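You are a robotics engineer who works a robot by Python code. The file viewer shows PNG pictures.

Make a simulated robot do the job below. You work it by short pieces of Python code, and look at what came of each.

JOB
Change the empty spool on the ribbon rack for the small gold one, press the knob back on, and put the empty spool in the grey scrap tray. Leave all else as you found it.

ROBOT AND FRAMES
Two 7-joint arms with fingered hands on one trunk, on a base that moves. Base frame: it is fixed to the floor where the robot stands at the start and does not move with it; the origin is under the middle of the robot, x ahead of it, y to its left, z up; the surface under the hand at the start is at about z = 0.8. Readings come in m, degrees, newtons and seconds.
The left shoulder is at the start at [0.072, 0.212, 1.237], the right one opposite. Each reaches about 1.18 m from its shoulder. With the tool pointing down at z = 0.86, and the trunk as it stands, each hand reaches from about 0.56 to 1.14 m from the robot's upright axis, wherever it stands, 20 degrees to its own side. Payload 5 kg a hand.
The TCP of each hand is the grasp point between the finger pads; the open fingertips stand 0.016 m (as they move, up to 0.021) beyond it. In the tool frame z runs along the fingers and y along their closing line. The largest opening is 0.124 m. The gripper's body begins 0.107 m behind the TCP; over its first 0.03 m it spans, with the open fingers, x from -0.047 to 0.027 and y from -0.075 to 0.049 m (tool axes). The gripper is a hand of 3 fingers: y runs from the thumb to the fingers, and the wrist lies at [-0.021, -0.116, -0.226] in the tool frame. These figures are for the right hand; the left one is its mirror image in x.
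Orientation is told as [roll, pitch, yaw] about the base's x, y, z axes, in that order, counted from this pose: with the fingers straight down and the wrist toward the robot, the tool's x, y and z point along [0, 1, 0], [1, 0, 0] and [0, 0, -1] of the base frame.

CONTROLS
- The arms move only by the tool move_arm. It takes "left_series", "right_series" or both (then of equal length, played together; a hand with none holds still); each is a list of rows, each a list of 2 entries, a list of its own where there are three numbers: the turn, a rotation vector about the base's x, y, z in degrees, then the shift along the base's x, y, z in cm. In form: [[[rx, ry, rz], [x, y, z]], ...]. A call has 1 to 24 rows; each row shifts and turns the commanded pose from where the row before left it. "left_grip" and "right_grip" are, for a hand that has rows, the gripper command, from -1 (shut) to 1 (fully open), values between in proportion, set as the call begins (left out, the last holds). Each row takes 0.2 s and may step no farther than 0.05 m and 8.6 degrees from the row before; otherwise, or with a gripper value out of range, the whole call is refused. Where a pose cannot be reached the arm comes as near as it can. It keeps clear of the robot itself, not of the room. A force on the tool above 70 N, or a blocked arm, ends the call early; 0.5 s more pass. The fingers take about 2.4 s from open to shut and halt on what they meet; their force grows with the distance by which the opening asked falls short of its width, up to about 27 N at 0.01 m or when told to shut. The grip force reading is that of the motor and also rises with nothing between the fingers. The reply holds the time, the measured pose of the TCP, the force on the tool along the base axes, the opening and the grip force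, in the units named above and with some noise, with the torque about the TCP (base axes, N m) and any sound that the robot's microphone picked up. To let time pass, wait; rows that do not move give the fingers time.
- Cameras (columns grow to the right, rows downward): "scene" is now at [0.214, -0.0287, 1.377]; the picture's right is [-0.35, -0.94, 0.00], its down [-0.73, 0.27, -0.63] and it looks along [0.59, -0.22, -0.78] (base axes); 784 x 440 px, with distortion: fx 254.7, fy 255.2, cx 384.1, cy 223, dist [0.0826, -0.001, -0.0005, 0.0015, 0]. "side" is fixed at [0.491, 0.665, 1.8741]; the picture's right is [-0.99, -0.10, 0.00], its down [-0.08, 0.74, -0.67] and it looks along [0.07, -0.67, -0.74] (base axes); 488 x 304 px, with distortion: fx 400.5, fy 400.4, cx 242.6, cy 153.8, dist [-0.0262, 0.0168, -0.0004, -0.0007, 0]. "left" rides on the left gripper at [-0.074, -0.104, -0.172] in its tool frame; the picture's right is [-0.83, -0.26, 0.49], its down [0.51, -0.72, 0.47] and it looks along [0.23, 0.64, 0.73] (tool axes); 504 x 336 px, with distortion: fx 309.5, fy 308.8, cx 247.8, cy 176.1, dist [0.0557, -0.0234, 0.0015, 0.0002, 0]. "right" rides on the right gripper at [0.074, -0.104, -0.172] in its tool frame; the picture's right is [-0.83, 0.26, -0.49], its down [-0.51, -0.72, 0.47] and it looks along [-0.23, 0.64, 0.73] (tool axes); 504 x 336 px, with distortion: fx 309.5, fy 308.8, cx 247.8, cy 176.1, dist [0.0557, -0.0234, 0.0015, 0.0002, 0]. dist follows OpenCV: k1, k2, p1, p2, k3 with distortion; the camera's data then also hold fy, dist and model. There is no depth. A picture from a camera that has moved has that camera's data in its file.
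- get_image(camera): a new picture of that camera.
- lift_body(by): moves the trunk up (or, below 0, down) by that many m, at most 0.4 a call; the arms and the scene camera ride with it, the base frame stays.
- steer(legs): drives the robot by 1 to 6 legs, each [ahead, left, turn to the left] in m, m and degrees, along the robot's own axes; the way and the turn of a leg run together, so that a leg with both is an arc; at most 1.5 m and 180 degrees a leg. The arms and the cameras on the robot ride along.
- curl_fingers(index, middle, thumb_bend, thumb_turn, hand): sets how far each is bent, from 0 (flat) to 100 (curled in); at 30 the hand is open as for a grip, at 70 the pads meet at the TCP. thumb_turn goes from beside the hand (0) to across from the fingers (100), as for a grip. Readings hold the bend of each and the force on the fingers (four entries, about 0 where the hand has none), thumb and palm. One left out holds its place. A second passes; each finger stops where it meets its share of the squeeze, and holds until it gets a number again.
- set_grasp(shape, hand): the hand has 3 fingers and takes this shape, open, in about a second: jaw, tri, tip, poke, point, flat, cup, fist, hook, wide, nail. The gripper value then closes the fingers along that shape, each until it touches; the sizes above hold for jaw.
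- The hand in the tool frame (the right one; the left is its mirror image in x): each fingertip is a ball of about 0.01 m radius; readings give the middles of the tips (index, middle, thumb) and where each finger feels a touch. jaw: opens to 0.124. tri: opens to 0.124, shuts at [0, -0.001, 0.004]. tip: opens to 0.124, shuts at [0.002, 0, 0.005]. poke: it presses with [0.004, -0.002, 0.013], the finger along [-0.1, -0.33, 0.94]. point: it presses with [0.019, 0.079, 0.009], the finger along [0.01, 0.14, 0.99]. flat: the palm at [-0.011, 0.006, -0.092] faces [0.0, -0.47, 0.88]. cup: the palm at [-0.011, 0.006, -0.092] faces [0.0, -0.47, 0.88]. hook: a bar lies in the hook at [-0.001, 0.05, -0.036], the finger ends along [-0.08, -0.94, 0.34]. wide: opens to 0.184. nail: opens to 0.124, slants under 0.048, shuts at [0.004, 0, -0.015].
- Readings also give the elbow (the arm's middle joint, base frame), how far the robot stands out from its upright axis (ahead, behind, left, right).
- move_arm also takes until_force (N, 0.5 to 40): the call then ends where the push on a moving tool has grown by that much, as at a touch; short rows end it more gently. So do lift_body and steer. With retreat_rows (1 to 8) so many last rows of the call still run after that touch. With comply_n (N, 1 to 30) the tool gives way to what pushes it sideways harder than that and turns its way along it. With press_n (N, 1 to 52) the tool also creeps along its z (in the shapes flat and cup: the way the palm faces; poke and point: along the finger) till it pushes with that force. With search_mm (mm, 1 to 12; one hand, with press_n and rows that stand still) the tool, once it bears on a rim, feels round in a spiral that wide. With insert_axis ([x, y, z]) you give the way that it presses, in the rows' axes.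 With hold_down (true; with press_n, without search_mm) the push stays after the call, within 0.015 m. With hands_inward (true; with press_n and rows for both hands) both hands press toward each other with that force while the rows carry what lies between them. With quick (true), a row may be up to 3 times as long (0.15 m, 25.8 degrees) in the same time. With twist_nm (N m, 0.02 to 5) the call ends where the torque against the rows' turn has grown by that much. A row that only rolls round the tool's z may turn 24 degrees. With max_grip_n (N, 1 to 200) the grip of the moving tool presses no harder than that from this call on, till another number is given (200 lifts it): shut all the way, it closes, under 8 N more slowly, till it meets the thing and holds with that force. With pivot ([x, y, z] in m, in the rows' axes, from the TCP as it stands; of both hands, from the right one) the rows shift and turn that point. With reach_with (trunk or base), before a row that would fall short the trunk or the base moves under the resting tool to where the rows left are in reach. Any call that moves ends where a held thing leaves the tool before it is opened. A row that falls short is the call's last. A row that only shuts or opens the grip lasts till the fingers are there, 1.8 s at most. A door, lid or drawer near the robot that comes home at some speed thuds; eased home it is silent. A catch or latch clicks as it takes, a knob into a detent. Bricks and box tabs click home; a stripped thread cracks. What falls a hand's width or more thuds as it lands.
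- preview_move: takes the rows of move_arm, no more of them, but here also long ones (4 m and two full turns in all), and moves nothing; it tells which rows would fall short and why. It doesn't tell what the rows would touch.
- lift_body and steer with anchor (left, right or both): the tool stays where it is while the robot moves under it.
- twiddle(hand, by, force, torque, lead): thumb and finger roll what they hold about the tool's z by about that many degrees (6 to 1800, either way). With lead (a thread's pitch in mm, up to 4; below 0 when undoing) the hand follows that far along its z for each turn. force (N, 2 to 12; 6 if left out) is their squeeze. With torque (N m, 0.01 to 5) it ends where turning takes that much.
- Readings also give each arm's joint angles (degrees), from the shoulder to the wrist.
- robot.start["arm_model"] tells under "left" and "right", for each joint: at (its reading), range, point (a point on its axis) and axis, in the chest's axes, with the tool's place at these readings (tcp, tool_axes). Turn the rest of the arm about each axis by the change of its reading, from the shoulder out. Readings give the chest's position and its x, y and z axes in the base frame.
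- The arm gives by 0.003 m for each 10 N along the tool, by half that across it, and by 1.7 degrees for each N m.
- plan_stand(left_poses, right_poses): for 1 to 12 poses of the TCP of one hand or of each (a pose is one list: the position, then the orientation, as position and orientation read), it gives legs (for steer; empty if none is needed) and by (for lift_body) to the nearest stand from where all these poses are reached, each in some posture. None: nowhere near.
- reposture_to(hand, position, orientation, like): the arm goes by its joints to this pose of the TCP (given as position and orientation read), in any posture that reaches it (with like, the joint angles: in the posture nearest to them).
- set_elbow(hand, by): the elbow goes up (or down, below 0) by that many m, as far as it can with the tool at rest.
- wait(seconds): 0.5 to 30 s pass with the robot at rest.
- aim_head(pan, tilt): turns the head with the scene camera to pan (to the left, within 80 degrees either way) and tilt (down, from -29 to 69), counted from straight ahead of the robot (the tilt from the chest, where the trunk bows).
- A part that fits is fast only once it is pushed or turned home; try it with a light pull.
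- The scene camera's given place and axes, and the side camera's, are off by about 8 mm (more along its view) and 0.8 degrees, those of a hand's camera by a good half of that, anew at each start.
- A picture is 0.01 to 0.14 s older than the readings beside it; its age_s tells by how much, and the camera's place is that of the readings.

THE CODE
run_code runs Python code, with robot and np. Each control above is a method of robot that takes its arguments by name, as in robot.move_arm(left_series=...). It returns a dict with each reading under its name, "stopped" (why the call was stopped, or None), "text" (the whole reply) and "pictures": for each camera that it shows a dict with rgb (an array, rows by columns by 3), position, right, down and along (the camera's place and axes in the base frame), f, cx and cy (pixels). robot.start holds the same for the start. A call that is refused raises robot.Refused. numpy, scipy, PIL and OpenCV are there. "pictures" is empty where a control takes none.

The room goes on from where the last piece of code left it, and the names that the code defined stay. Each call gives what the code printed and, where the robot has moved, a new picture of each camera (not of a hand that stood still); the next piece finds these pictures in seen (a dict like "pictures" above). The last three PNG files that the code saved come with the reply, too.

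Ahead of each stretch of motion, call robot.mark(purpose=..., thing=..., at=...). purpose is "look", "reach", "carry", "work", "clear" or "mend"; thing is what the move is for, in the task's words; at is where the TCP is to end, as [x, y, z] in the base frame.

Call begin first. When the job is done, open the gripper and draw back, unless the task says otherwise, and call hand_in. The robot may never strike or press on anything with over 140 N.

Request:
begin()

```text
The code runs in /workdir/runs/start0.
time: 0.0
left_position: [0.8302, -0.064, 1.0809]
left_orientation: [0.0, 0.0, 0.0]
left_wrist_force: [0.0, 0.5, -0.8]
left_moment: [0.02, -0.03, -0.02]
left_opening: 0.1236
left_grasp_force: 0.1
left_shape: jaw
left_bend: [30.0, 30.0, 30.0, 97.0]
left_finger forces: [0.0, 0.1, 0.0, 0.1, 0.0, 0.0]
left_fingertips: [[-0.0086, 0.0702, 0.0042], [0.0164, 0.0715, 0.005], [0.0004, -0.0716, 0.0015]]
left_joint angles: [91.6, 8.8, -44.6, 91.5, 25.7, -104.7, 46.2]
left_elbow: [0.5113, 0.2593, 1.0545]
right_position: [0.4699, -0.5102, 1.0623]
right_orientation: [0.0, 0.0, 0.1]
right_wrist_force: [-0.8, -0.2, -0.7]
right_moment: [-0.02, -0.01, 0.0]
right_opening: 0.1238
right_grasp_force: 0.0
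right_shape: jaw
right_bend: [30.0, 30.0, 30.0, 97.0]
right_finger forces: [0.1, 0.0, 0.0, 0.0, 0.0, 0.0]
right_fingertips: [[0.0087, 0.0711, 0.0033], [-0.016, 0.0726, 0.0052], [-0.0001, -0.0726, 0.0017]]
right_joint angles: [31.9, 146.7, -41.5, 133.7, 26.4, 1.2, 102.4]
right_elbow: [0.0688, -0.496, 1.6249]
trunk travel left (down, up): [-0.432, 0.132]
robot x, y, heading: [-0.0007, -0.0022, -0.4]
stands out: [0.925, 0.26, 0.346, 0.616]
chest position: [0.054, -0.0005, 1.2459]
chest axes: [[0.8883, 0.0, -0.4594], [0.0, 1.0, 0.0], [0.4594, 0.0, 0.8883]]
head pan, tilt: [-20.2, 50.9]
at 0 s; pictures: scene, right, left, side
```

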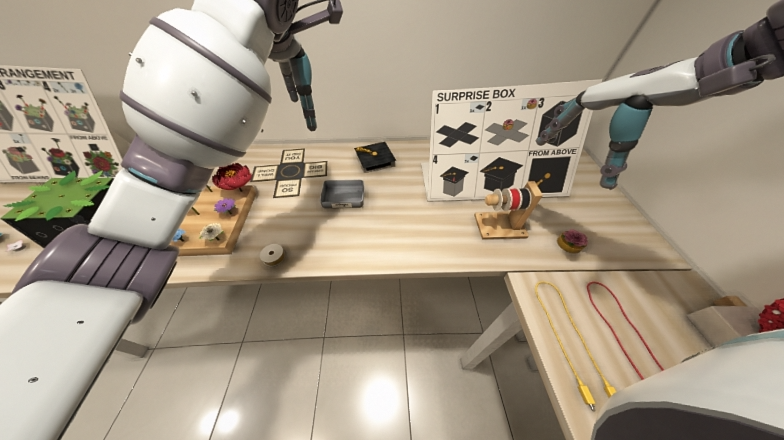

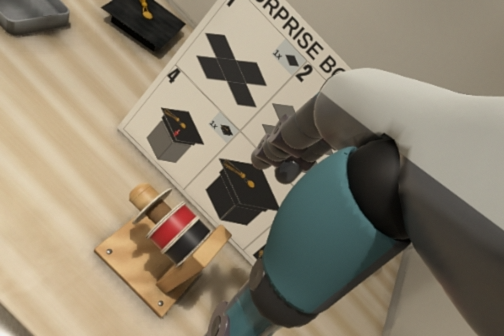

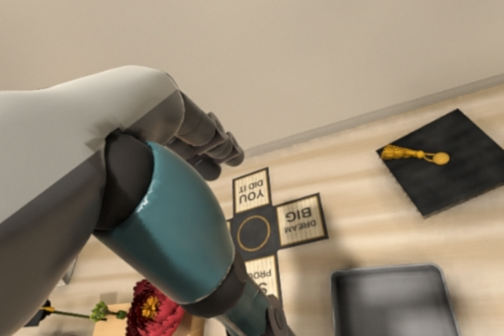

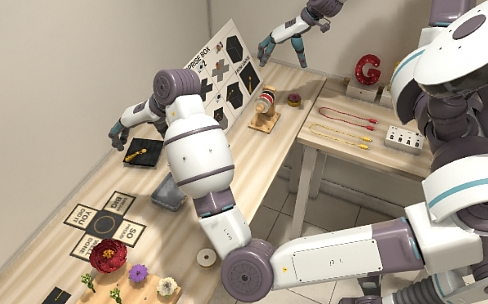

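```python
from PIL import Image
import cv2, json
S=robot.start
print(S.keys())
for k,p in S['pictures'].items():
    print(k,{a:(b if a!='rgb' else b.shape) for a,b in p.items()})
def crop(p,box,s,name):
    im=Image.fromarray(p['rgb']).crop(box); im=im.resize((int(im.width*s),int(im.height*s)),Image.LANCZOS); im.save(name)
P=S['pictures']
crop(P['scene'],(440,160,620,270),6,'a.png')
crop(P['right'],(60,150,280,330),5,'b.png')
crop(P['scene'],(180,130,420,290),5,'c.png')
print(S['arm_model'])
```

```text
dict_keys(['stopped', 'text', 'time', 'left_position', 'left_orientation', 'left_wrist_force', 'left_moment', 'left_opening', 'left_grasp_force', 'left_shape', 'left_bend', 'left_finger forces', 'left_fingertips', 'left_joint angles', 'left_elbow', 'right_position', 'right_orientation', 'right_wrist_force', 'right_moment', 'right_opening', 'right_grasp_force', 'right_shape', 'right_bend', 'right_finger forces', 'right_fingertips', 'right_joint angles', 'right_elbow', 'trunk travel left (down, up)', 'robot x, y, heading', 'stands out', 'chest position', 'chest axes', 'head pan, tilt', 'pictures', 'arm_model'])
scene {'position': array([ 0.214 , -0.0287,  1.377 ]), 'right': array([-0.3459, -0.9383,  0.    ]), 'down': array([-0.7285,  0.2686, -0.6302]), 'along': array([ 0.5913, -0.218 , -0.7764]), 'f': 254.7, 'cx': 384.1, 'cy': 223.0, 'fy': 255.2, 'dist': array([ 0.0826, -0.001 , -0.0005,  0.0015,  0.    ]), 'model': 'radial', 'age_s': 0.035, 'rgb': (440, 784, 3)}
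right {'position': array([ 0.3675, -0.4365,  1.2354]), 'right': array([ 0.2615, -0.8306,  0.4916]), 'down': array([-0.7207, -0.5068, -0.4729]), 'along': array([ 0.6421, -0.2307, -0.7312]), 'f': 309.5, 'cx': 247.8, 'cy': 176.1, 'fy': 308.8, 'dist': array([ 0.0557, -0.0234,  0.0015,  0.0002,  0.    ]), 'model': 'radial', 'age_s': 0.032, 'rgb': (336, 504, 3)}
left {'position': array([ 0.7263, -0.1383,  1.2528]), 'right': array([-0.2635, -0.8295, -0.4924]), 'down': array([-0.7222,  0.508 , -0.4694]), 'along': array([ 0.6396,  0.2319, -0.7329]), 'f': 309.5, 'cx': 247.8, 'cy': 176.1, 'fy': 308.8, 'dist': array([ 0.0557, -0.0234,  0.0015,  0.0002,  0.    ]), 'model': 'radial', 'age_s': 0.037, 'rgb': (336, 504, 3)}
side {'position': array([0.491 , 0.665 , 1.8741]), 'right': array([-0.9945, -0.105 ,  0.    ]), 'down': array([-0.0777,  0.7363, -0.6722]), 'along': array([ 0.0706, -0.6685, -0.7404]), 'f': 400.5, 'cx': 242.6, 'cy': 153.8, 'fy': 400.4, 'dist': array([-0.0262,  0.0168, -0.0004, -0.0007,  0.    ]), 'model': 'radial', 'age_s': 0.102, 'rgb': (304, 488, 3)}
{'left': {'at': [91.64, 8.84, -44.6, 91.51, 25.69, -104.73, 46.19], 'range': [[-66.0, 170.0], [-23.0, 147.0], [-147.0, 147.0], [2.0, 144.0], [-164.0, 164.0], [-115.0, 115.0], [-172.0, 172.0]], 'point': [[0.02, 0.1279, 0.0], [0.02, 0.2117, 0.0], [0.1617, 0.2338, 0.004], [0.4957, 0.2603, 0.0392], [0.5399, 0.1666, 0.1417], [0.5584, -0.0429, 0.3561], [0.6079, -0.0429, 0.3322]], 'axis': [[0.0, -1.0, 0.0], [-0.0286, 0.0, 0.9996], [-0.9877, -0.1537, -0.0282], [0.1294, -0.7035, -0.6988], [-0.0615, 0.6977, -0.7138], [-0.3125, -0.6926, -0.6501], [-0.9011, -0.0005, 0.4336]], 'slides': [False, False, False, False, False, False, False], 'tcp': [0.7647, -0.0642, 0.2088], 'tool_axes': [[-0.0006, 1.0, -0.0003], [0.8886, 0.0007, 0.4587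], [0.4587, 0.0001, -0.8886]]}, 'right': {'at': [31.88, 146.68, -41.49, 133.71, 26.39, 1.19, 102.4], 'range': [[-66.0, 170.0], [-23.0, 147.0], [-147.0, 147.0], [2.0, 144.0], [-164.0, 164.0], [-115.0, 115.0], [-172.0, 172.0]], 'point': [[0.02, -0.128, 0.0], [0.02, -0.2117, 0.0], [-0.0433, -0.2906, 0.1018], [-0.1614, -0.4944, 0.3425], [-0.0246, -0.5253, 0.3027], [0.2468, -0.5315, 0.1742], [0.2964, -0.5315, 0.1504]], 'axis': [[0.0, -1.0, 0.0], [-0.8492, 0.0, -0.5281], [-0.4413, -0.5494, 0.7095], [0.3452, 0.6259, 0.6993], [0.9037, -0.0205, -0.4278], [0.4219, 0.2141, 0.881], [0.9019, -0.0001, -0.4319]], 'slides': [False, False, False, False, False, False, False], 'tcp': [0.4534, -0.5101, 0.0273], 'tool_axes': [[0.0003, 1.0, 0.0005], [0.8877, -0.0005, 0.4604], [0.4604, 0.0003, -0.8877]]}}
at 0 s; pictures: a.png, b.png, c.png
```

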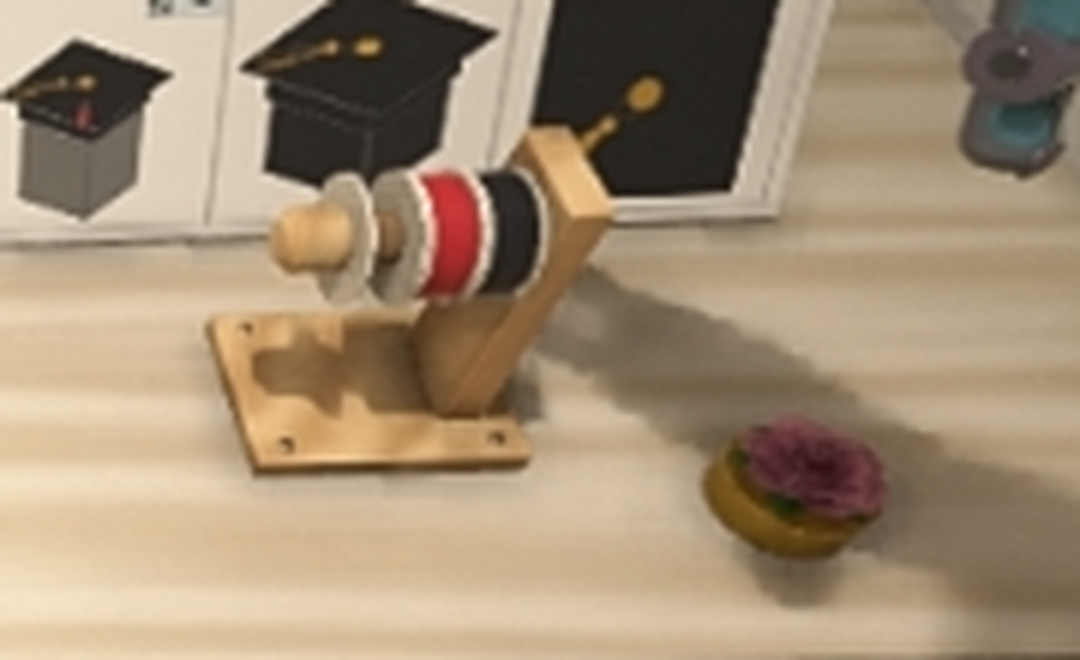

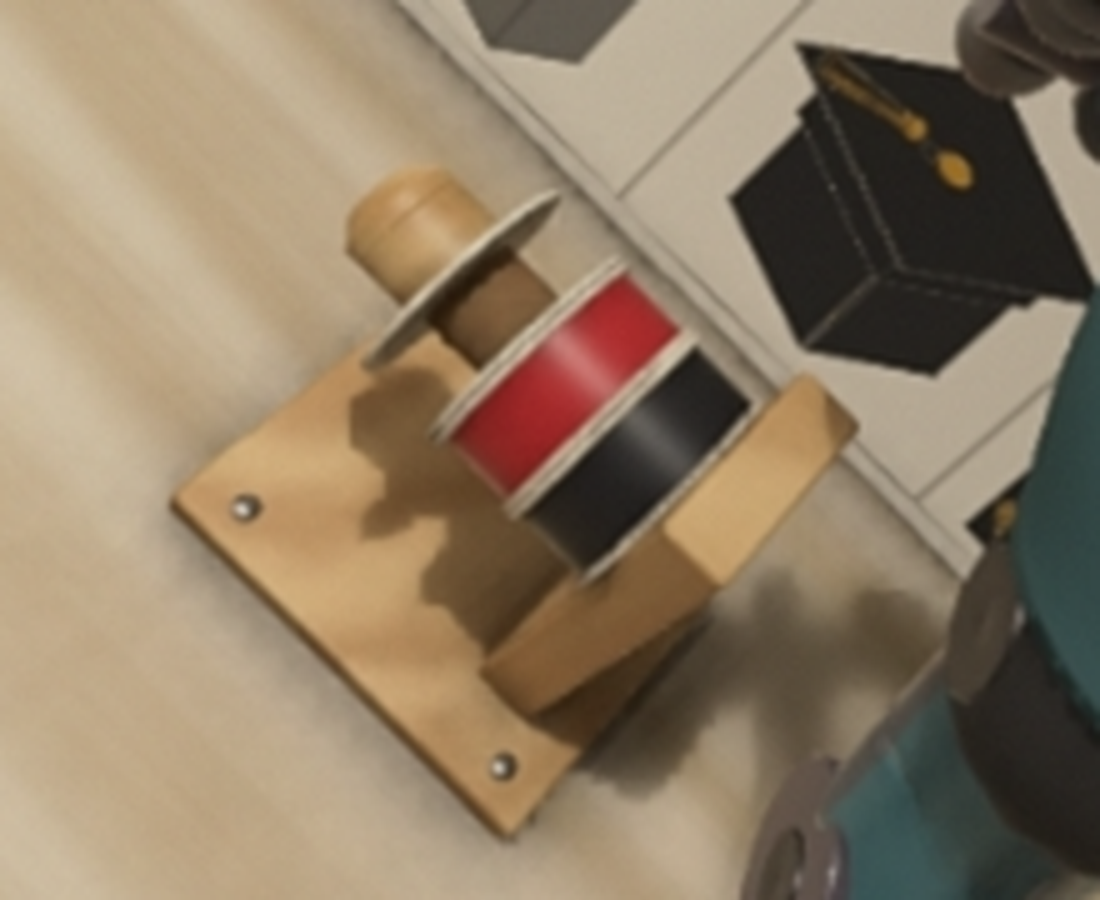

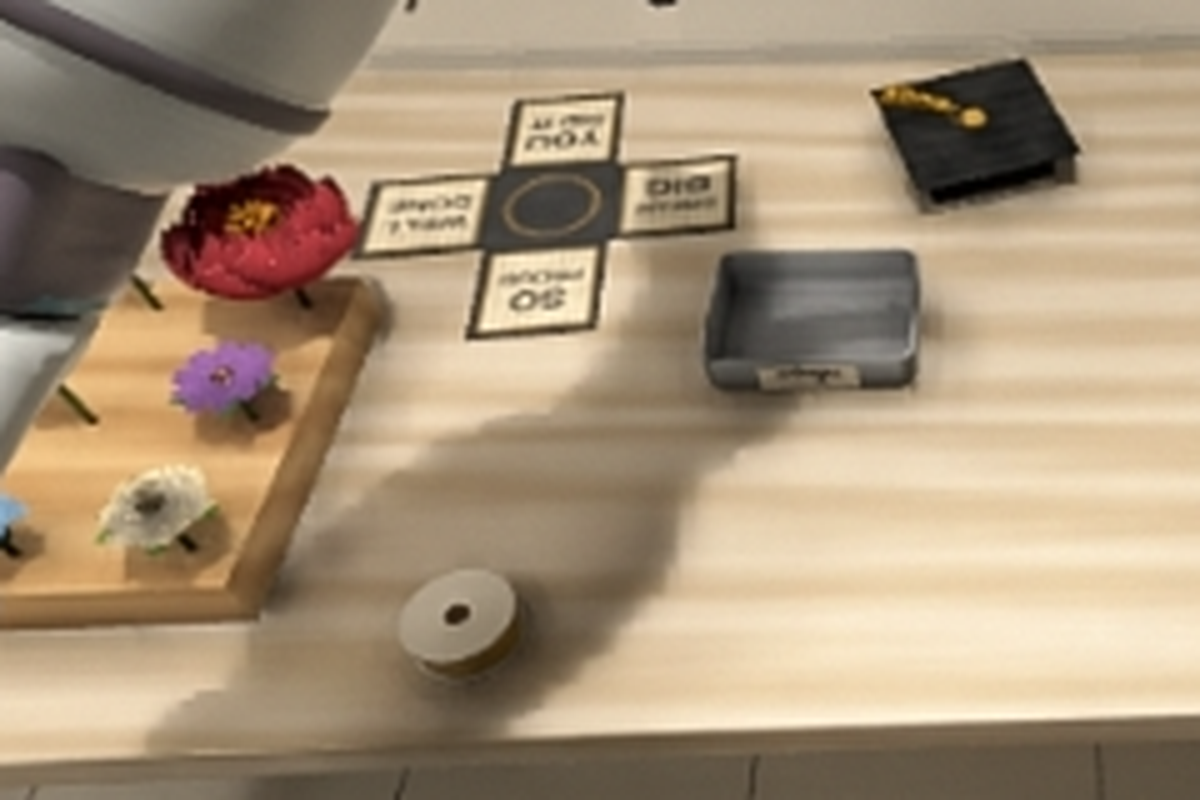

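```python
from scipy.spatial.transform import Rotation as Rot
def K(p): return np.array([[p['f'],0,p['cx']],[0,p['fy'],p['cy']],[0,0,1.]])
def ray(p,u,v):
    n=cv2.undistortPoints(np.array([[[u,v]]],float),K(p),np.array(p['dist'],float))[0,0]
    d=p['right']*n[0]+p['down']*n[1]+p['along']
    return np.array(p['position']),d/np.linalg.norm(d)
def onz(p,u,v,z):
    o,d=ray(p,u,v); return o+d*(z-o[2])/d[2]
def proj(p,X):
    X=np.atleast_2d(np.array(X,float))-p['position']
    C=np.stack([X@p['right'],X@p['down'],X@p['along']],1)
    return cv2.projectPoints(C,np.zeros(3),np.zeros(3),K(p),np.array(p['dist'],float))[0][:,0]
def tri(*obs):
    A=np.zeros((3,3));b=np.zeros(3);R=[]
    for p,u,v in obs:
        o,d=ray(p,u,v);M=np.eye(3)-np.outer(d,d);A+=M;b+=M@o;R.append((o,M))
    X=np.linalg.solve(A,b)
    return X,[round(float(np.linalg.norm(M@(X-o))),4) for o,M in R]
np.set_printoptions(precision=4,suppress=True)
def avg(cam,n=6):
    L=[robot.get_image(camera=cam)['pictures'][cam] for i in range(n)]
    q=dict(L[-1]); q['rgb']=np.mean([l['rgb'].astype(float) for l in L],0).round().astype(np.uint8)
    for k in ['position','right','down','along']: q[k]=np.mean([l[k] for l in L],0)
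    return q
P0={c:avg(c) for c in ['scene','side','right','left']}
crop(P0['side'],(0,0,488,304),3,'a.png')
crop(P0['side'],(230,70,320,145),12,'b.png')
crop(P0['scene'],(0,0,784,440),2,'c.png')
```

```text
at 0 s; pictures: a.png, b.png, c.png
```

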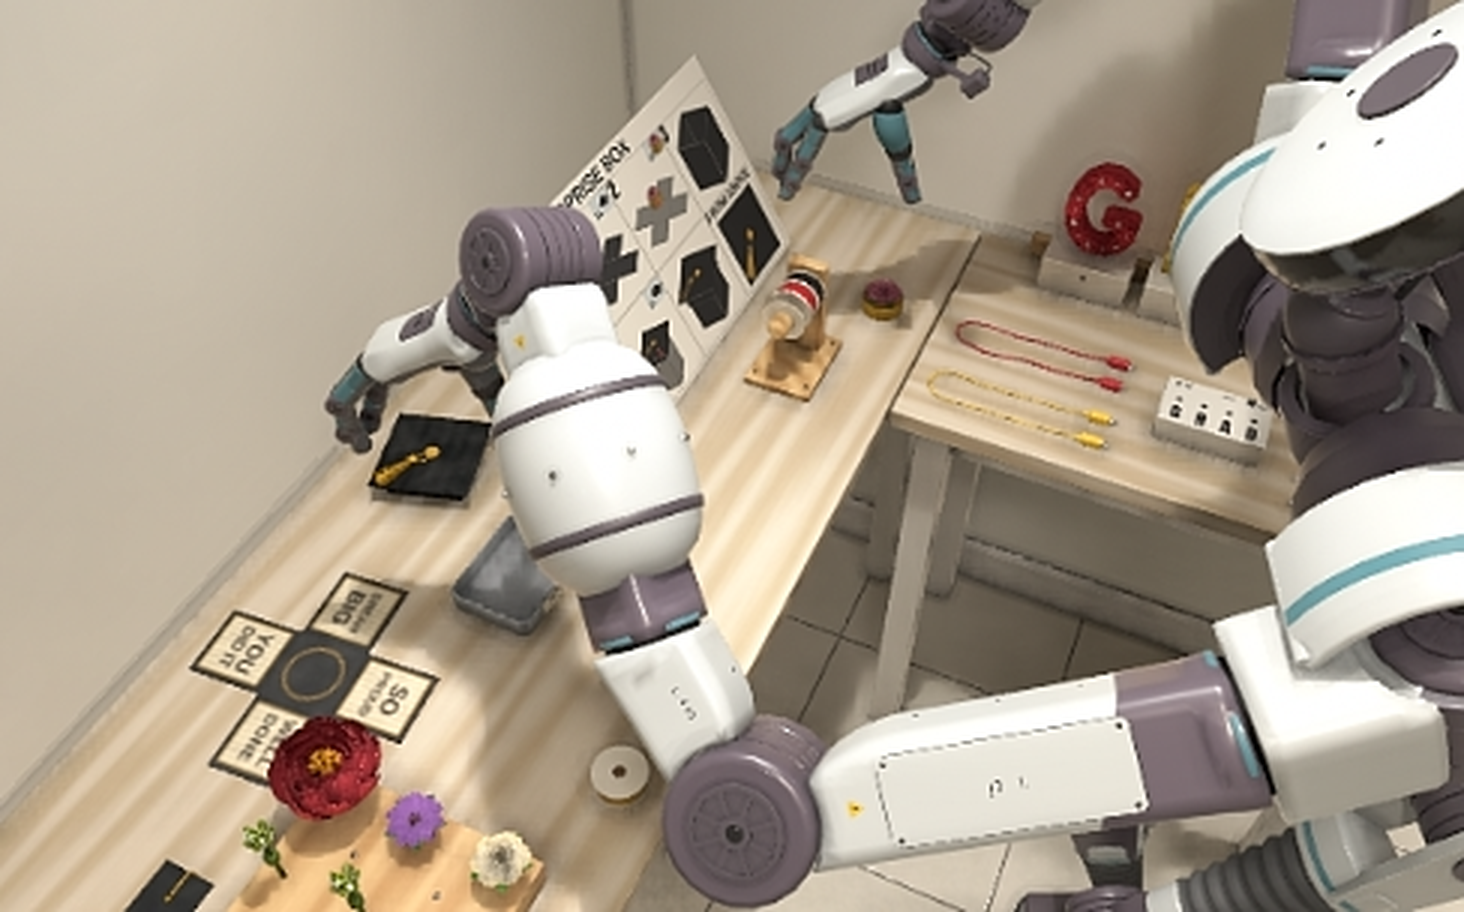

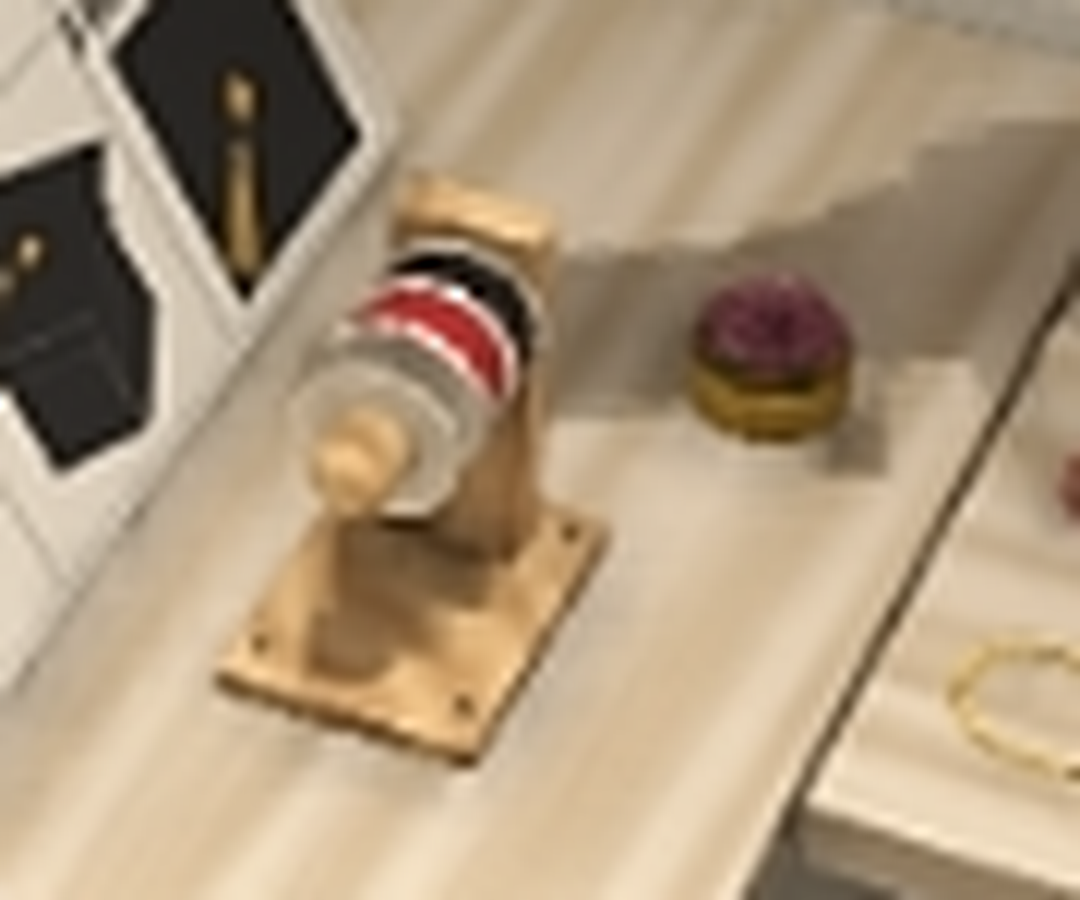

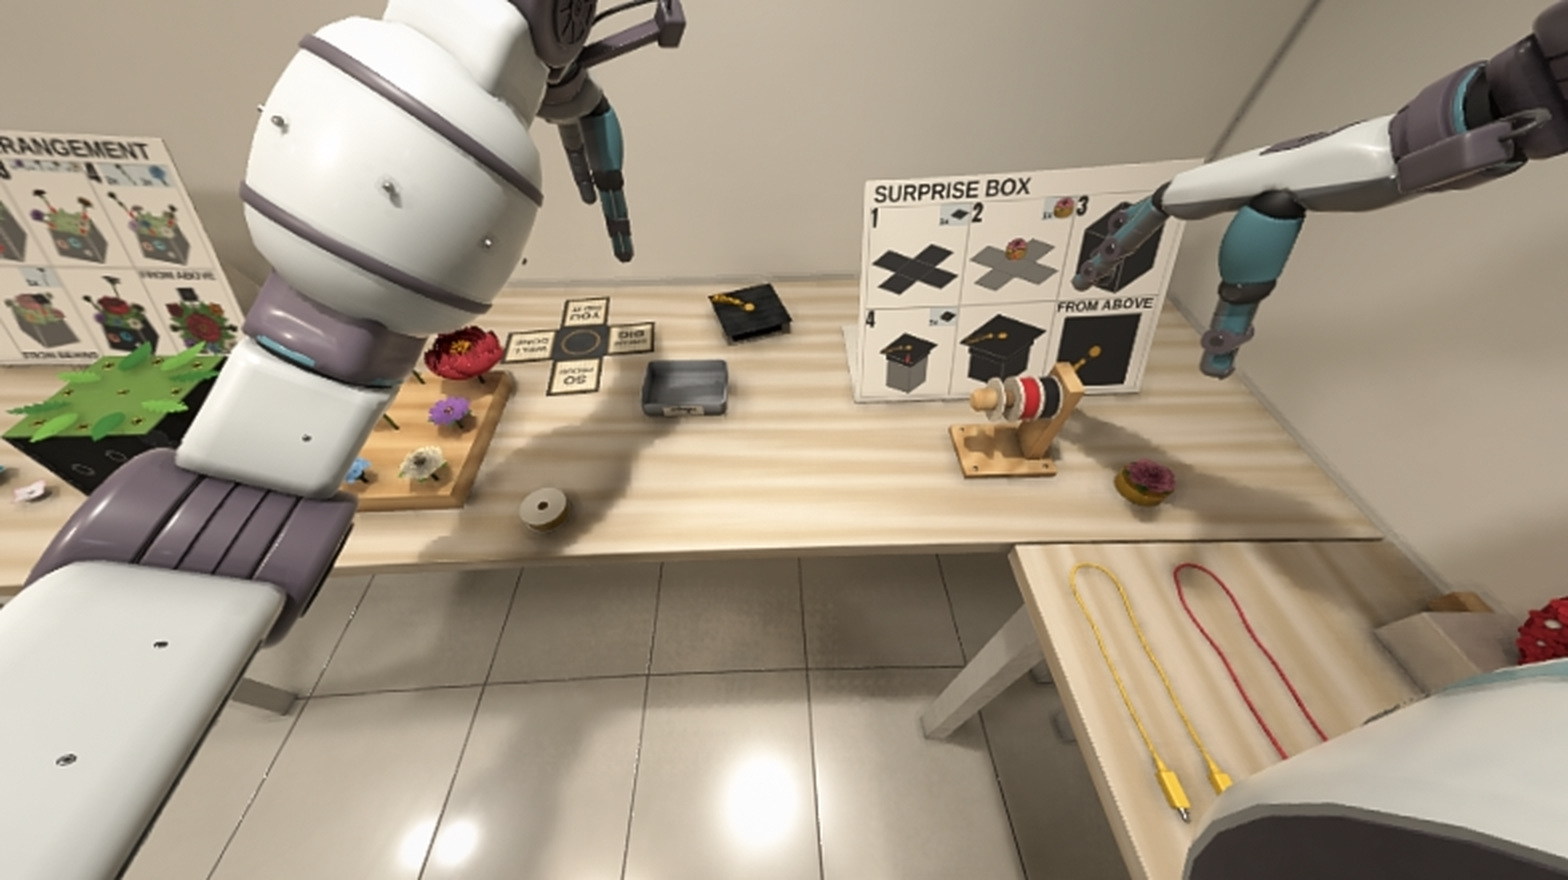

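```python
from PIL import ImageDraw
def gcrop(p,box,s,name,step=10,pts=None,lines=None):
    x0,y0,x1,y1=box
    im=Image.fromarray(p['rgb']).crop(box); im=im.resize((int(im.width*s),int(im.height*s)),Image.BICUBIC)
    d=ImageDraw.Draw(im)
    T=lambda u,v:((u-x0+.5)*s,(v-y0+.5)*s)
    if step:
        for u in range((x0//step+1)*step,x1,step):
            x=T(u,0)[0]; d.line([(x,0),(x,10)],fill=(0,0,255)); d.text((x+2,10),str(u),fill=(0,0,255))
            for v in range((y0//step+1)*step,y1,step):
                y=T(0,v)[1]; d.ellipse([x-1,y-1,x+1,y+1],fill=(0,0,255))
        for v in range((y0//step+1)*step,y1,step):
            y=T(0,v)[1]; d.line([(0,y),(10,y)],fill=(0,0,255)); d.text((12,y-5),str(v),fill=(0,0,255))
    if pts is not None:
        for u,v in proj(p,pts):
            x,y=T(u,v); d.ellipse([x-2,y-2,x+2,y+2],fill=(0,255,0))
    if lines is not None:
        for L in lines:
            d.line([T(u,v) for u,v in proj(p,L)],fill=(0,255,0))
    im.save(name)
gcrop(P0['scene'],(465,172,555,247),12,'a.png')
gcrop(P0['right'],(85,170,245,325),7,'b.png')
gcrop(P0['side'],(240,78,300,140),16,'c.png')
```

```text
at 0 s; pictures: a.png, b.png, c.png
```

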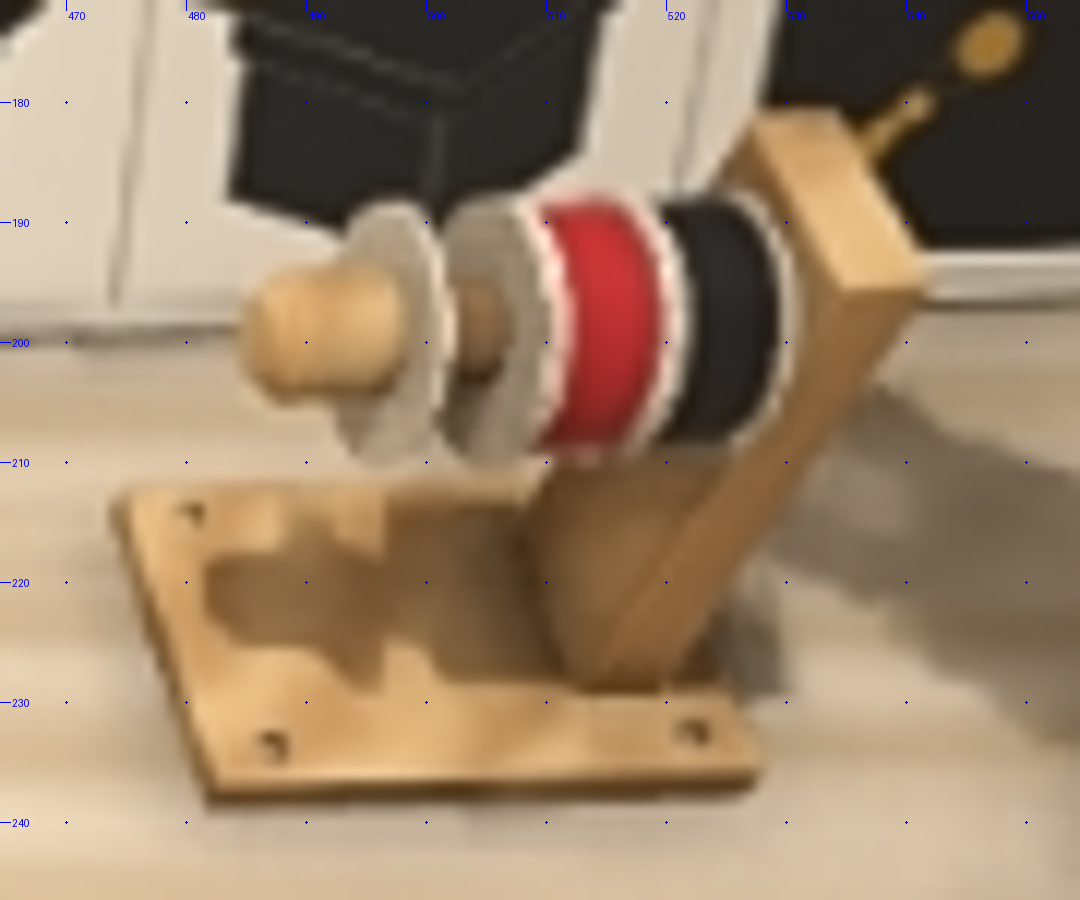

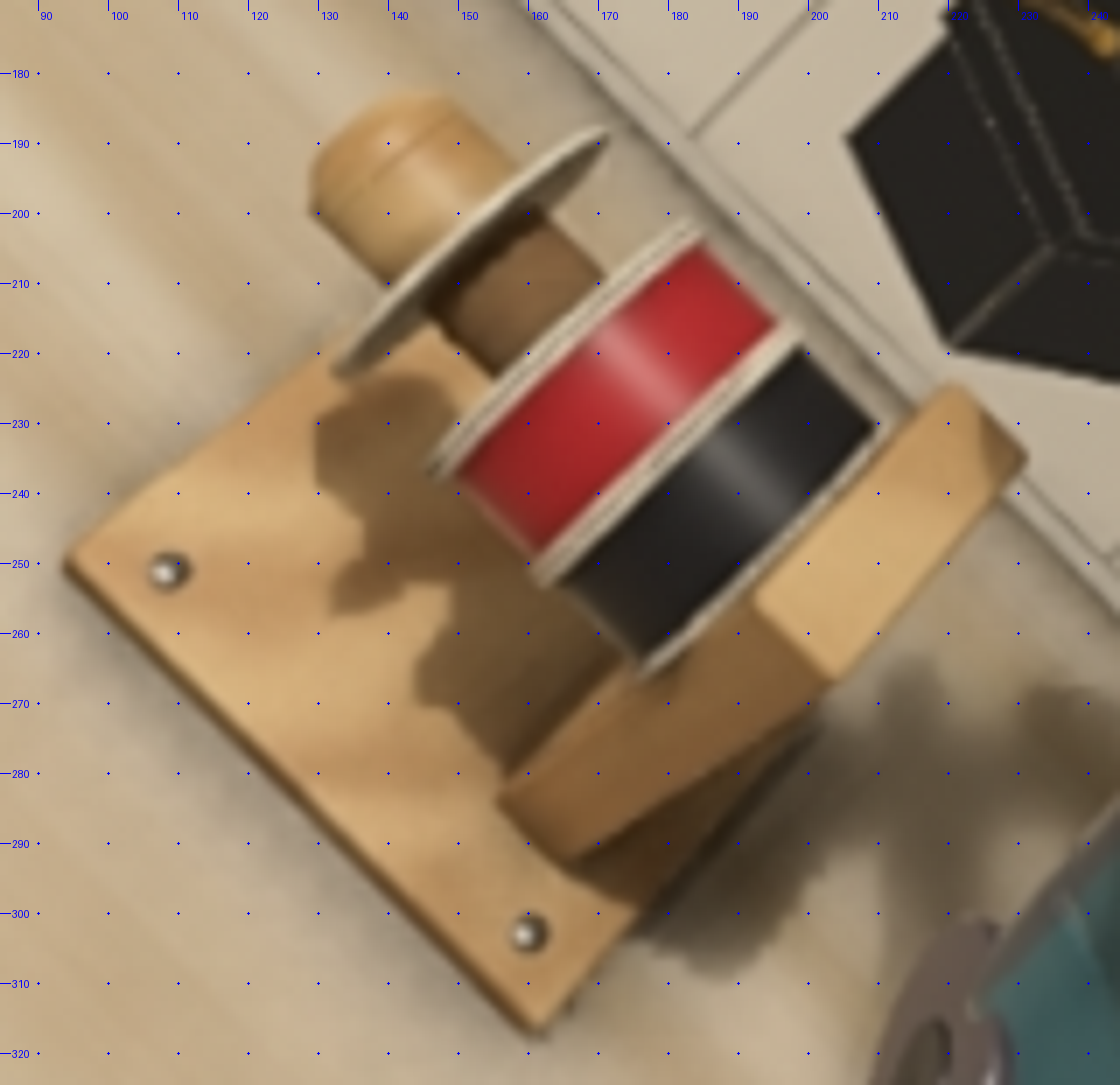

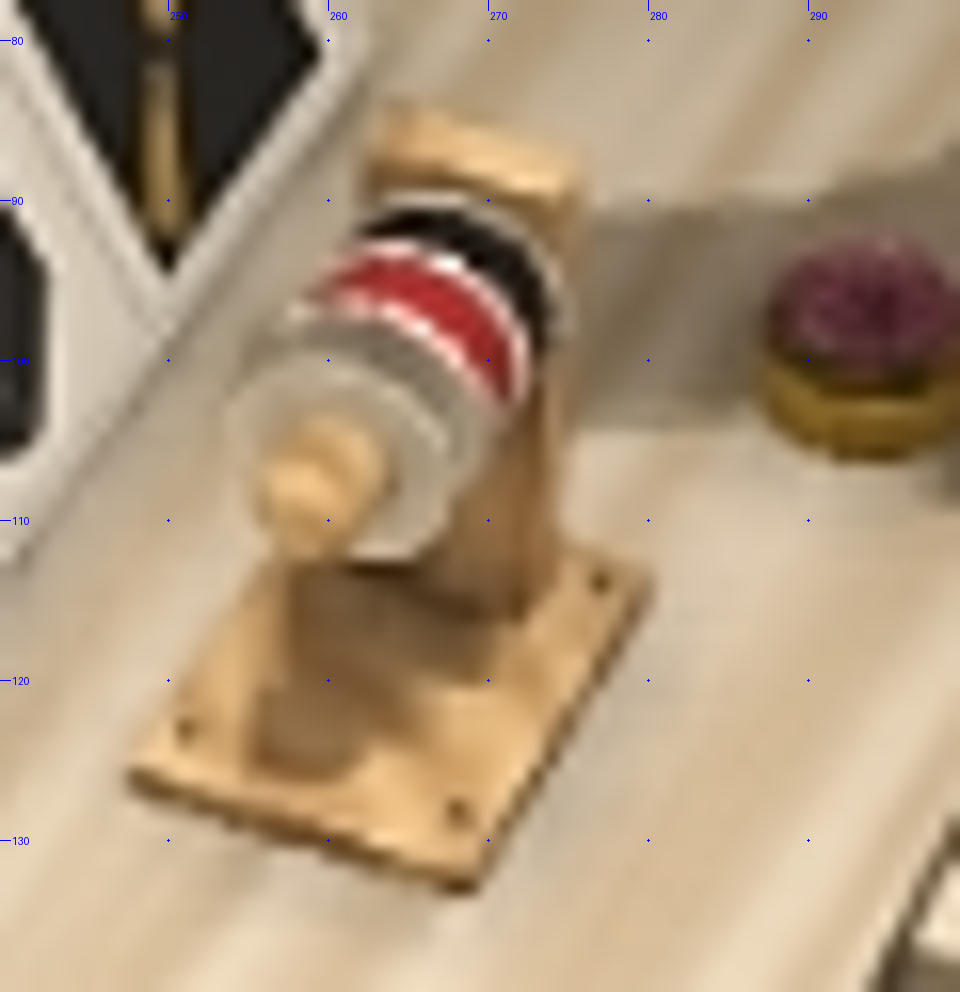

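```python
sc,sd,rc,lc=P0['scene'],P0['side'],P0['right'],P0['left']
obs={
'screwA':[(sc,487,233.6),(rc,108.7,251),(sd,268.1,128.2)],
'screwB':[(sc,522.2,232.5),(rc,160.1,302.8),(sd,277,113.8)],
'screwC':[(sc,480.3,214.2),(sd,251.1,123)],
'cornA':[(sc,482.5,236.7),(rc,94.5,249.3),(sd,268.8,131.8)],
'cornB':[(sc,528,235.3),(rc,161,315.8),(sd,280.3,113.3)],
'post_nf':[(sc,534.7,195.4),(rc,192.2,255.2),(sd,274.3,89.8)],
'post_nb':[(sc,541.8,195.2),(rc,204,267),(sd,275.6,87.5)],
'post_ff':[(sc,526.7,181),(rc,220.5,224),(sd,262.4,86.5)],
'knobtip':[(sc,487.5,200),(rc,135,188.5),(sd,258.3,109.2)],
'flangeC':[(sc,497,199.3),(rc,151.5,206),(sd,260.8,106)],
}
for k,o in obs.items(): print(k,*tri(*o))
gcrop(sc,(250,235,295,272),22,'a.png',5)
gcrop(sd,(185,238,230,275),22,'b.png',5)
gcrop(sc,(310,170,375,215),16,'c.png',5)
```

```text
screwA [ 0.5083 -0.4307  0.8178] [0.0021, 0.0018, 0.0017]
screwB [ 0.479  -0.5173  0.8176] [0.0034, 0.0021, 0.0025]
screwC [ 0.5771 -0.4583  0.8125] [0.0015, 0.0015]
cornA [ 0.5045 -0.4153  0.8148] [0.0027, 0.0023, 0.002]
cornB [ 0.4665 -0.5254  0.8157] [0.0044, 0.0021, 0.0035]
post_nf [ 0.4965 -0.502   0.946 ] [0.0022, 0.002, 0.0013]
post_nb [ 0.4923 -0.5182  0.9444] [0.0024, 0.0023, 0.0015]
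post_ff [ 0.5421 -0.5169  0.9466] [0.0026, 0.0014, 0.0017]
knobtip [ 0.5465 -0.421   0.9165] [0.0025, 0.0018, 0.0024]
flangeC [ 0.5401 -0.4453  0.913 ] [0.0026, 0.0019, 0.0019]
at 0 s; pictures: a.png, b.png, c.png
```

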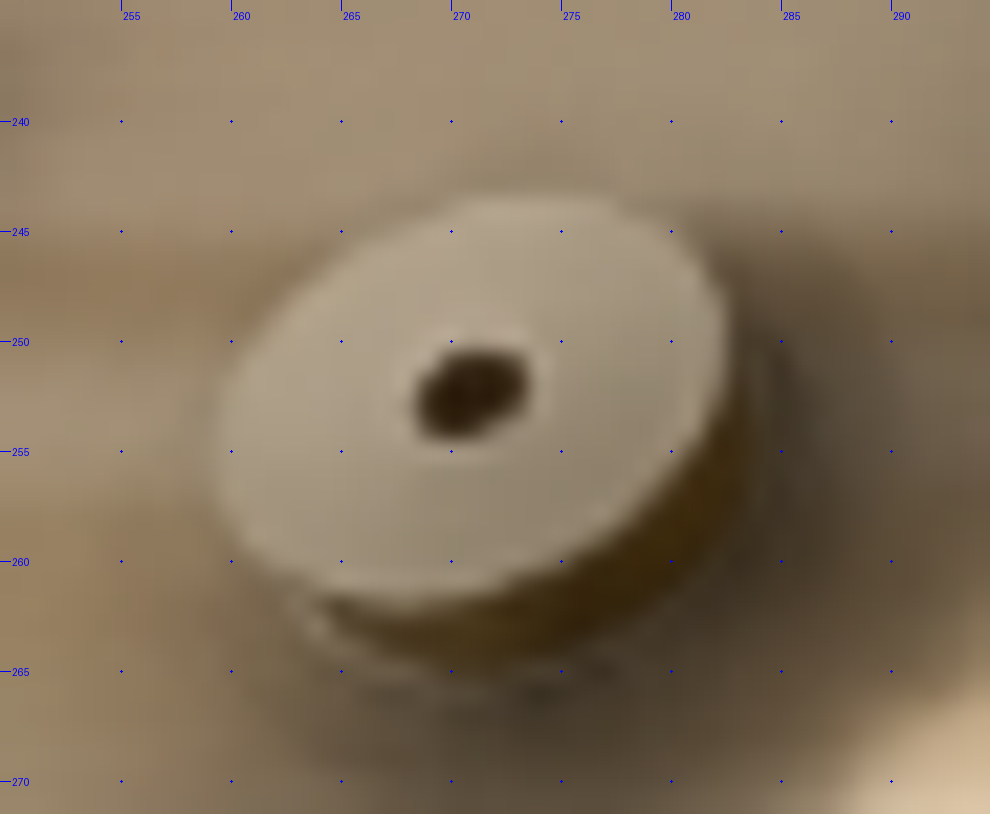

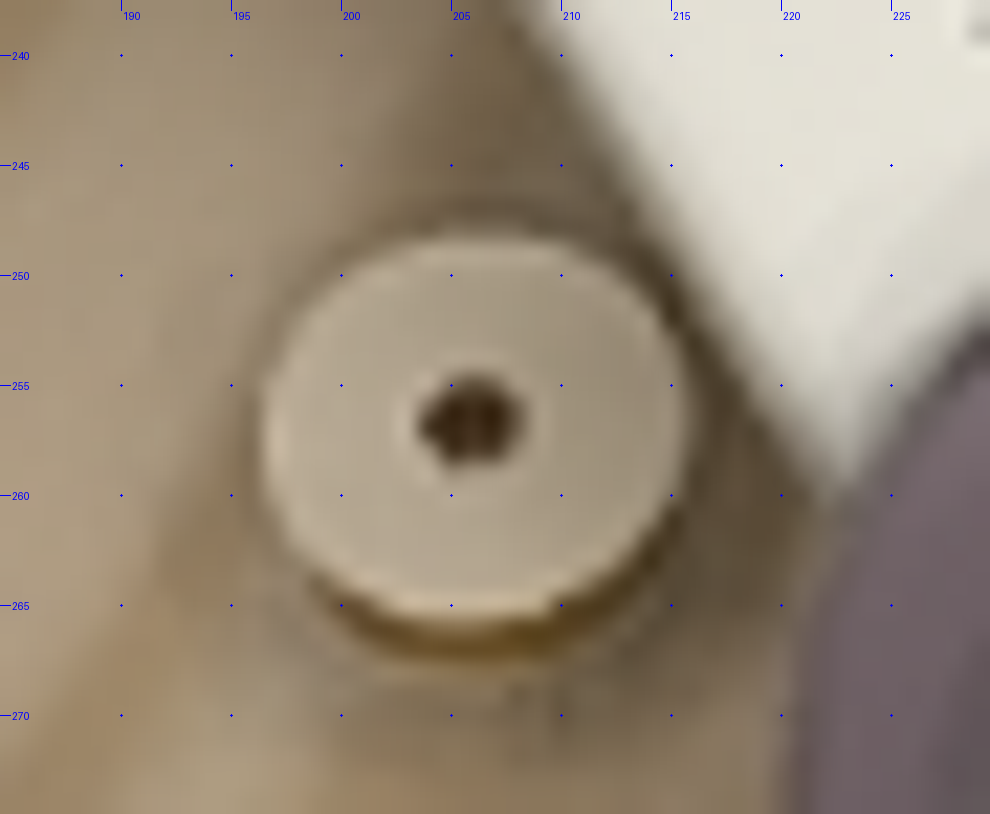

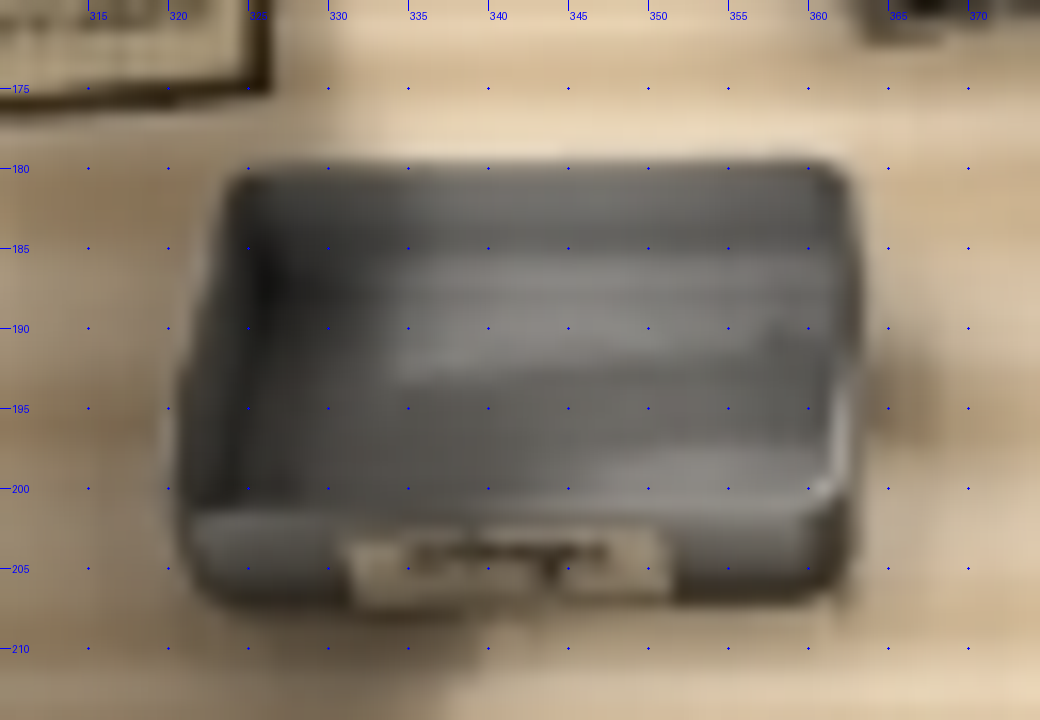

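```python
print('gold',*tri((sc,271,252.3),(sd,205.9,256.7)))
for z in [0.82,0.825,0.83]:
    print(z,onz(sc,271,252.3,z),onz(sd,205.9,256.7,z),np.linalg.norm(onz(sd,196.3,257,z)-onz(sd,215.7,256.4,z)),np.linalg.norm(onz(sd,203.5,257,z)-onz(sd,208.3,256.4,z)))
for uv in [(324,180),(362.5,179.5),(362,201),(320.5,201.5)]: print('tray rim',onz(sc,*uv,0.83))
for uv in [(322.5,207.5),(361,207)]: print('tray bot',onz(sc,*uv,0.802))
for uv in [(180,284),(500,272),(690,270),(507,273),(595,439)]: print('edge',onz(sc,*uv,0.802))
for uv in [(428,200.5),(570,196),(421,164)]: print('sign',onz(sc,*uv,0.802))
print('sign top right',*tri((sc,602,79.5),(sd,231.7,18.5)))
print('sign bot right',*tri((sc,570,196),(sd,263,82)))
print('flower',onz(sc,572,243,0.815))
for uv in [(232,253),(257,187)]: print('board',onz(sc,*uv,0.802))
print('white fl',*tri((sc,211,232),(sd,167,287)))
print('violet',*tri((sc,224.5,205.5),(sd,138.5,273)))
print('red',*tri((sc,231,173),(sd,108,254)))
print('card ring',*tri((sc,290.3,171),(sd,104.5,224.7)))
gcrop(lc,(0,0,504,336),2.5,'a.png',20)
gcrop(rc,(0,0,504,336),2.5,'b.png',20)
```

```text
gold [0.6554 0.1197 0.8114] [0.0008, 0.0008]
0.82 [0.6478 0.1178 0.82  ] [0.6547 0.1235 0.82  ] 0.05592871755880048 0.013875088611525203
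0.825 [0.6439 0.1165 0.825 ] [0.6539 0.1261 0.825 ] 0.05566342623179742 0.013809273752349019
0.83 [0.64   0.1152 0.83  ] [0.6531 0.1287 0.83  ] 0.05539813490479425 0.013743458893172859
tray rim [ 0.8617 -0.0636  0.83  ]
tray rim [ 0.8224 -0.1793  0.83  ]
tray rim [ 0.7321 -0.1497  0.83  ]
tray rim [ 0.7721 -0.0342  0.83  ]
tray bot [ 0.7737 -0.0351  0.802 ]
tray bot [ 0.7354 -0.1456  0.802 ]
edge [0.6449 0.3215 0.802 ]
edge [ 0.4067 -0.4049  0.802 ]
edge [ 0.2744 -0.8071  0.802 ]
edge [ 0.3989 -0.4189  0.802 ]
edge [ 0.1083 -0.3554  0.802 ]
sign [ 0.6892 -0.3498  0.802 ]
sign [ 0.5555 -0.7557  0.802 ]
sign [ 0.8592 -0.4061  0.802 ]
sign top right [ 0.6845 -0.7704  1.073 ] [0.0029, 0.0029]
sign bot right [ 0.5501 -0.7399  0.8041] [0.0082, 0.0082]
flower [ 0.4133 -0.6157  0.815 ]
board [0.6944 0.2144 0.802 ]
board [0.9325 0.1417 0.802 ]
white fl [0.7367 0.2394 0.8528] [0.0011, 0.0011]
violet [0.822  0.21   0.8537] [0.0018, 0.0018]
red [0.9099 0.1793 0.8874] [0.0006, 0.0006]
card ring [0.9958 0.0335 0.7896] [0.0008, 0.0008]
at 0 s; pictures: a.png, b.png
```

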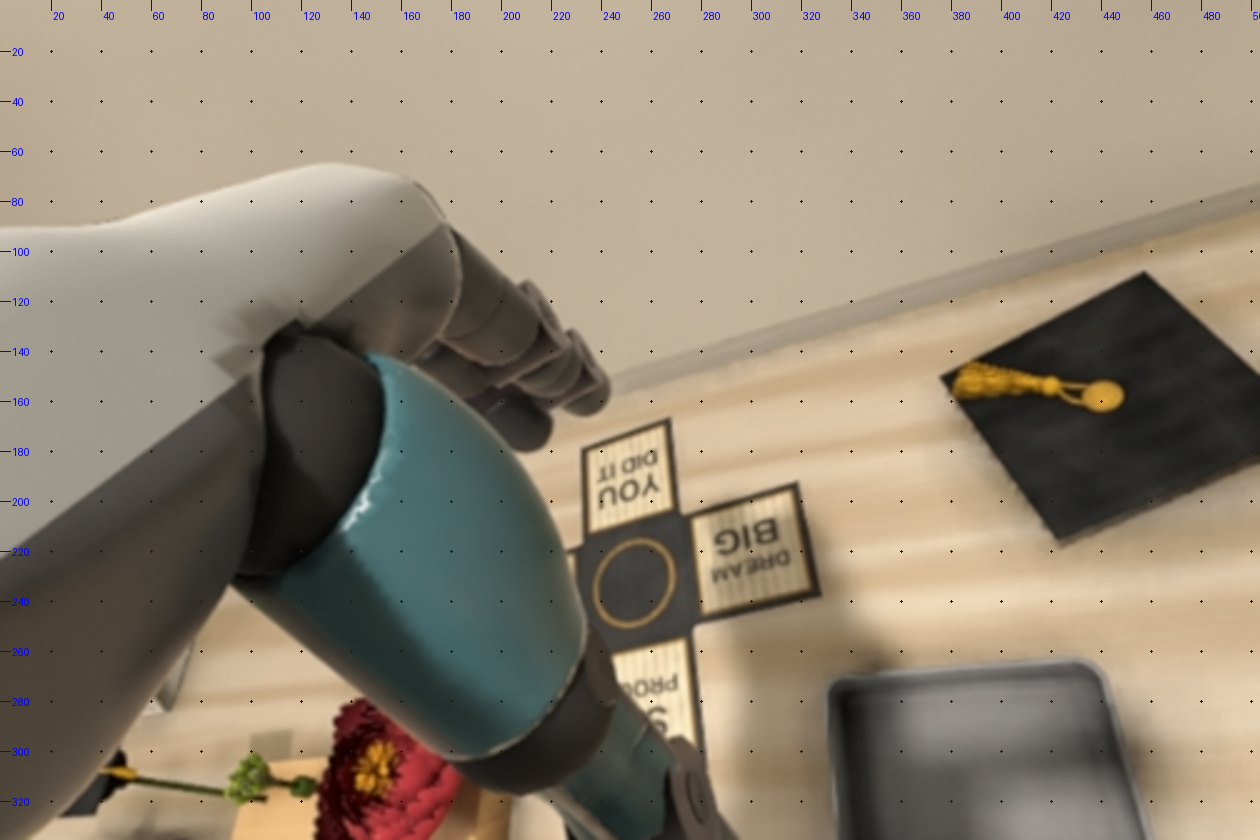

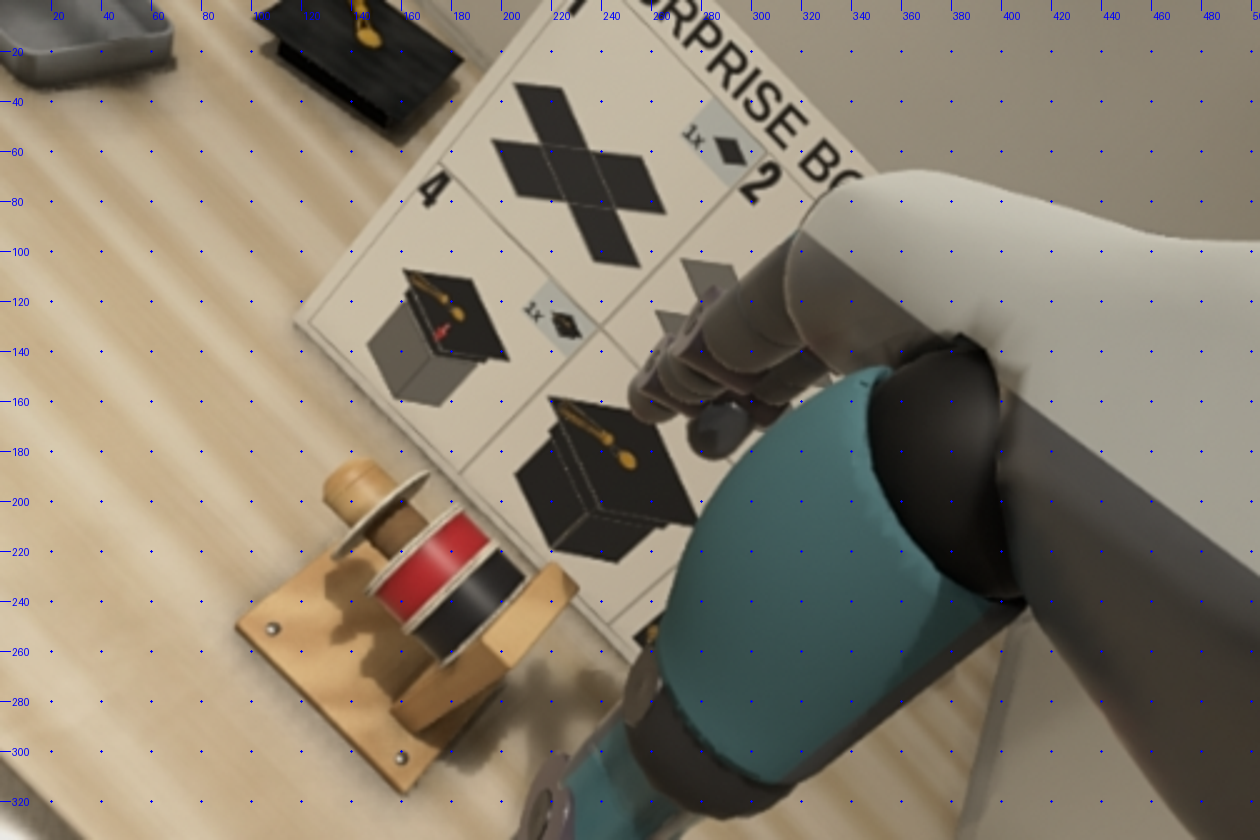

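```python
gcrop(sc,(245,135,405,215),7,'a.png',10)
gcrop(sd,(55,125,185,270),7,'b.png',10)
gcrop(sc,(420,75,610,210),6,'c.png',10)
```

```text
at 0 s; pictures: a.png, b.png, c.png
```

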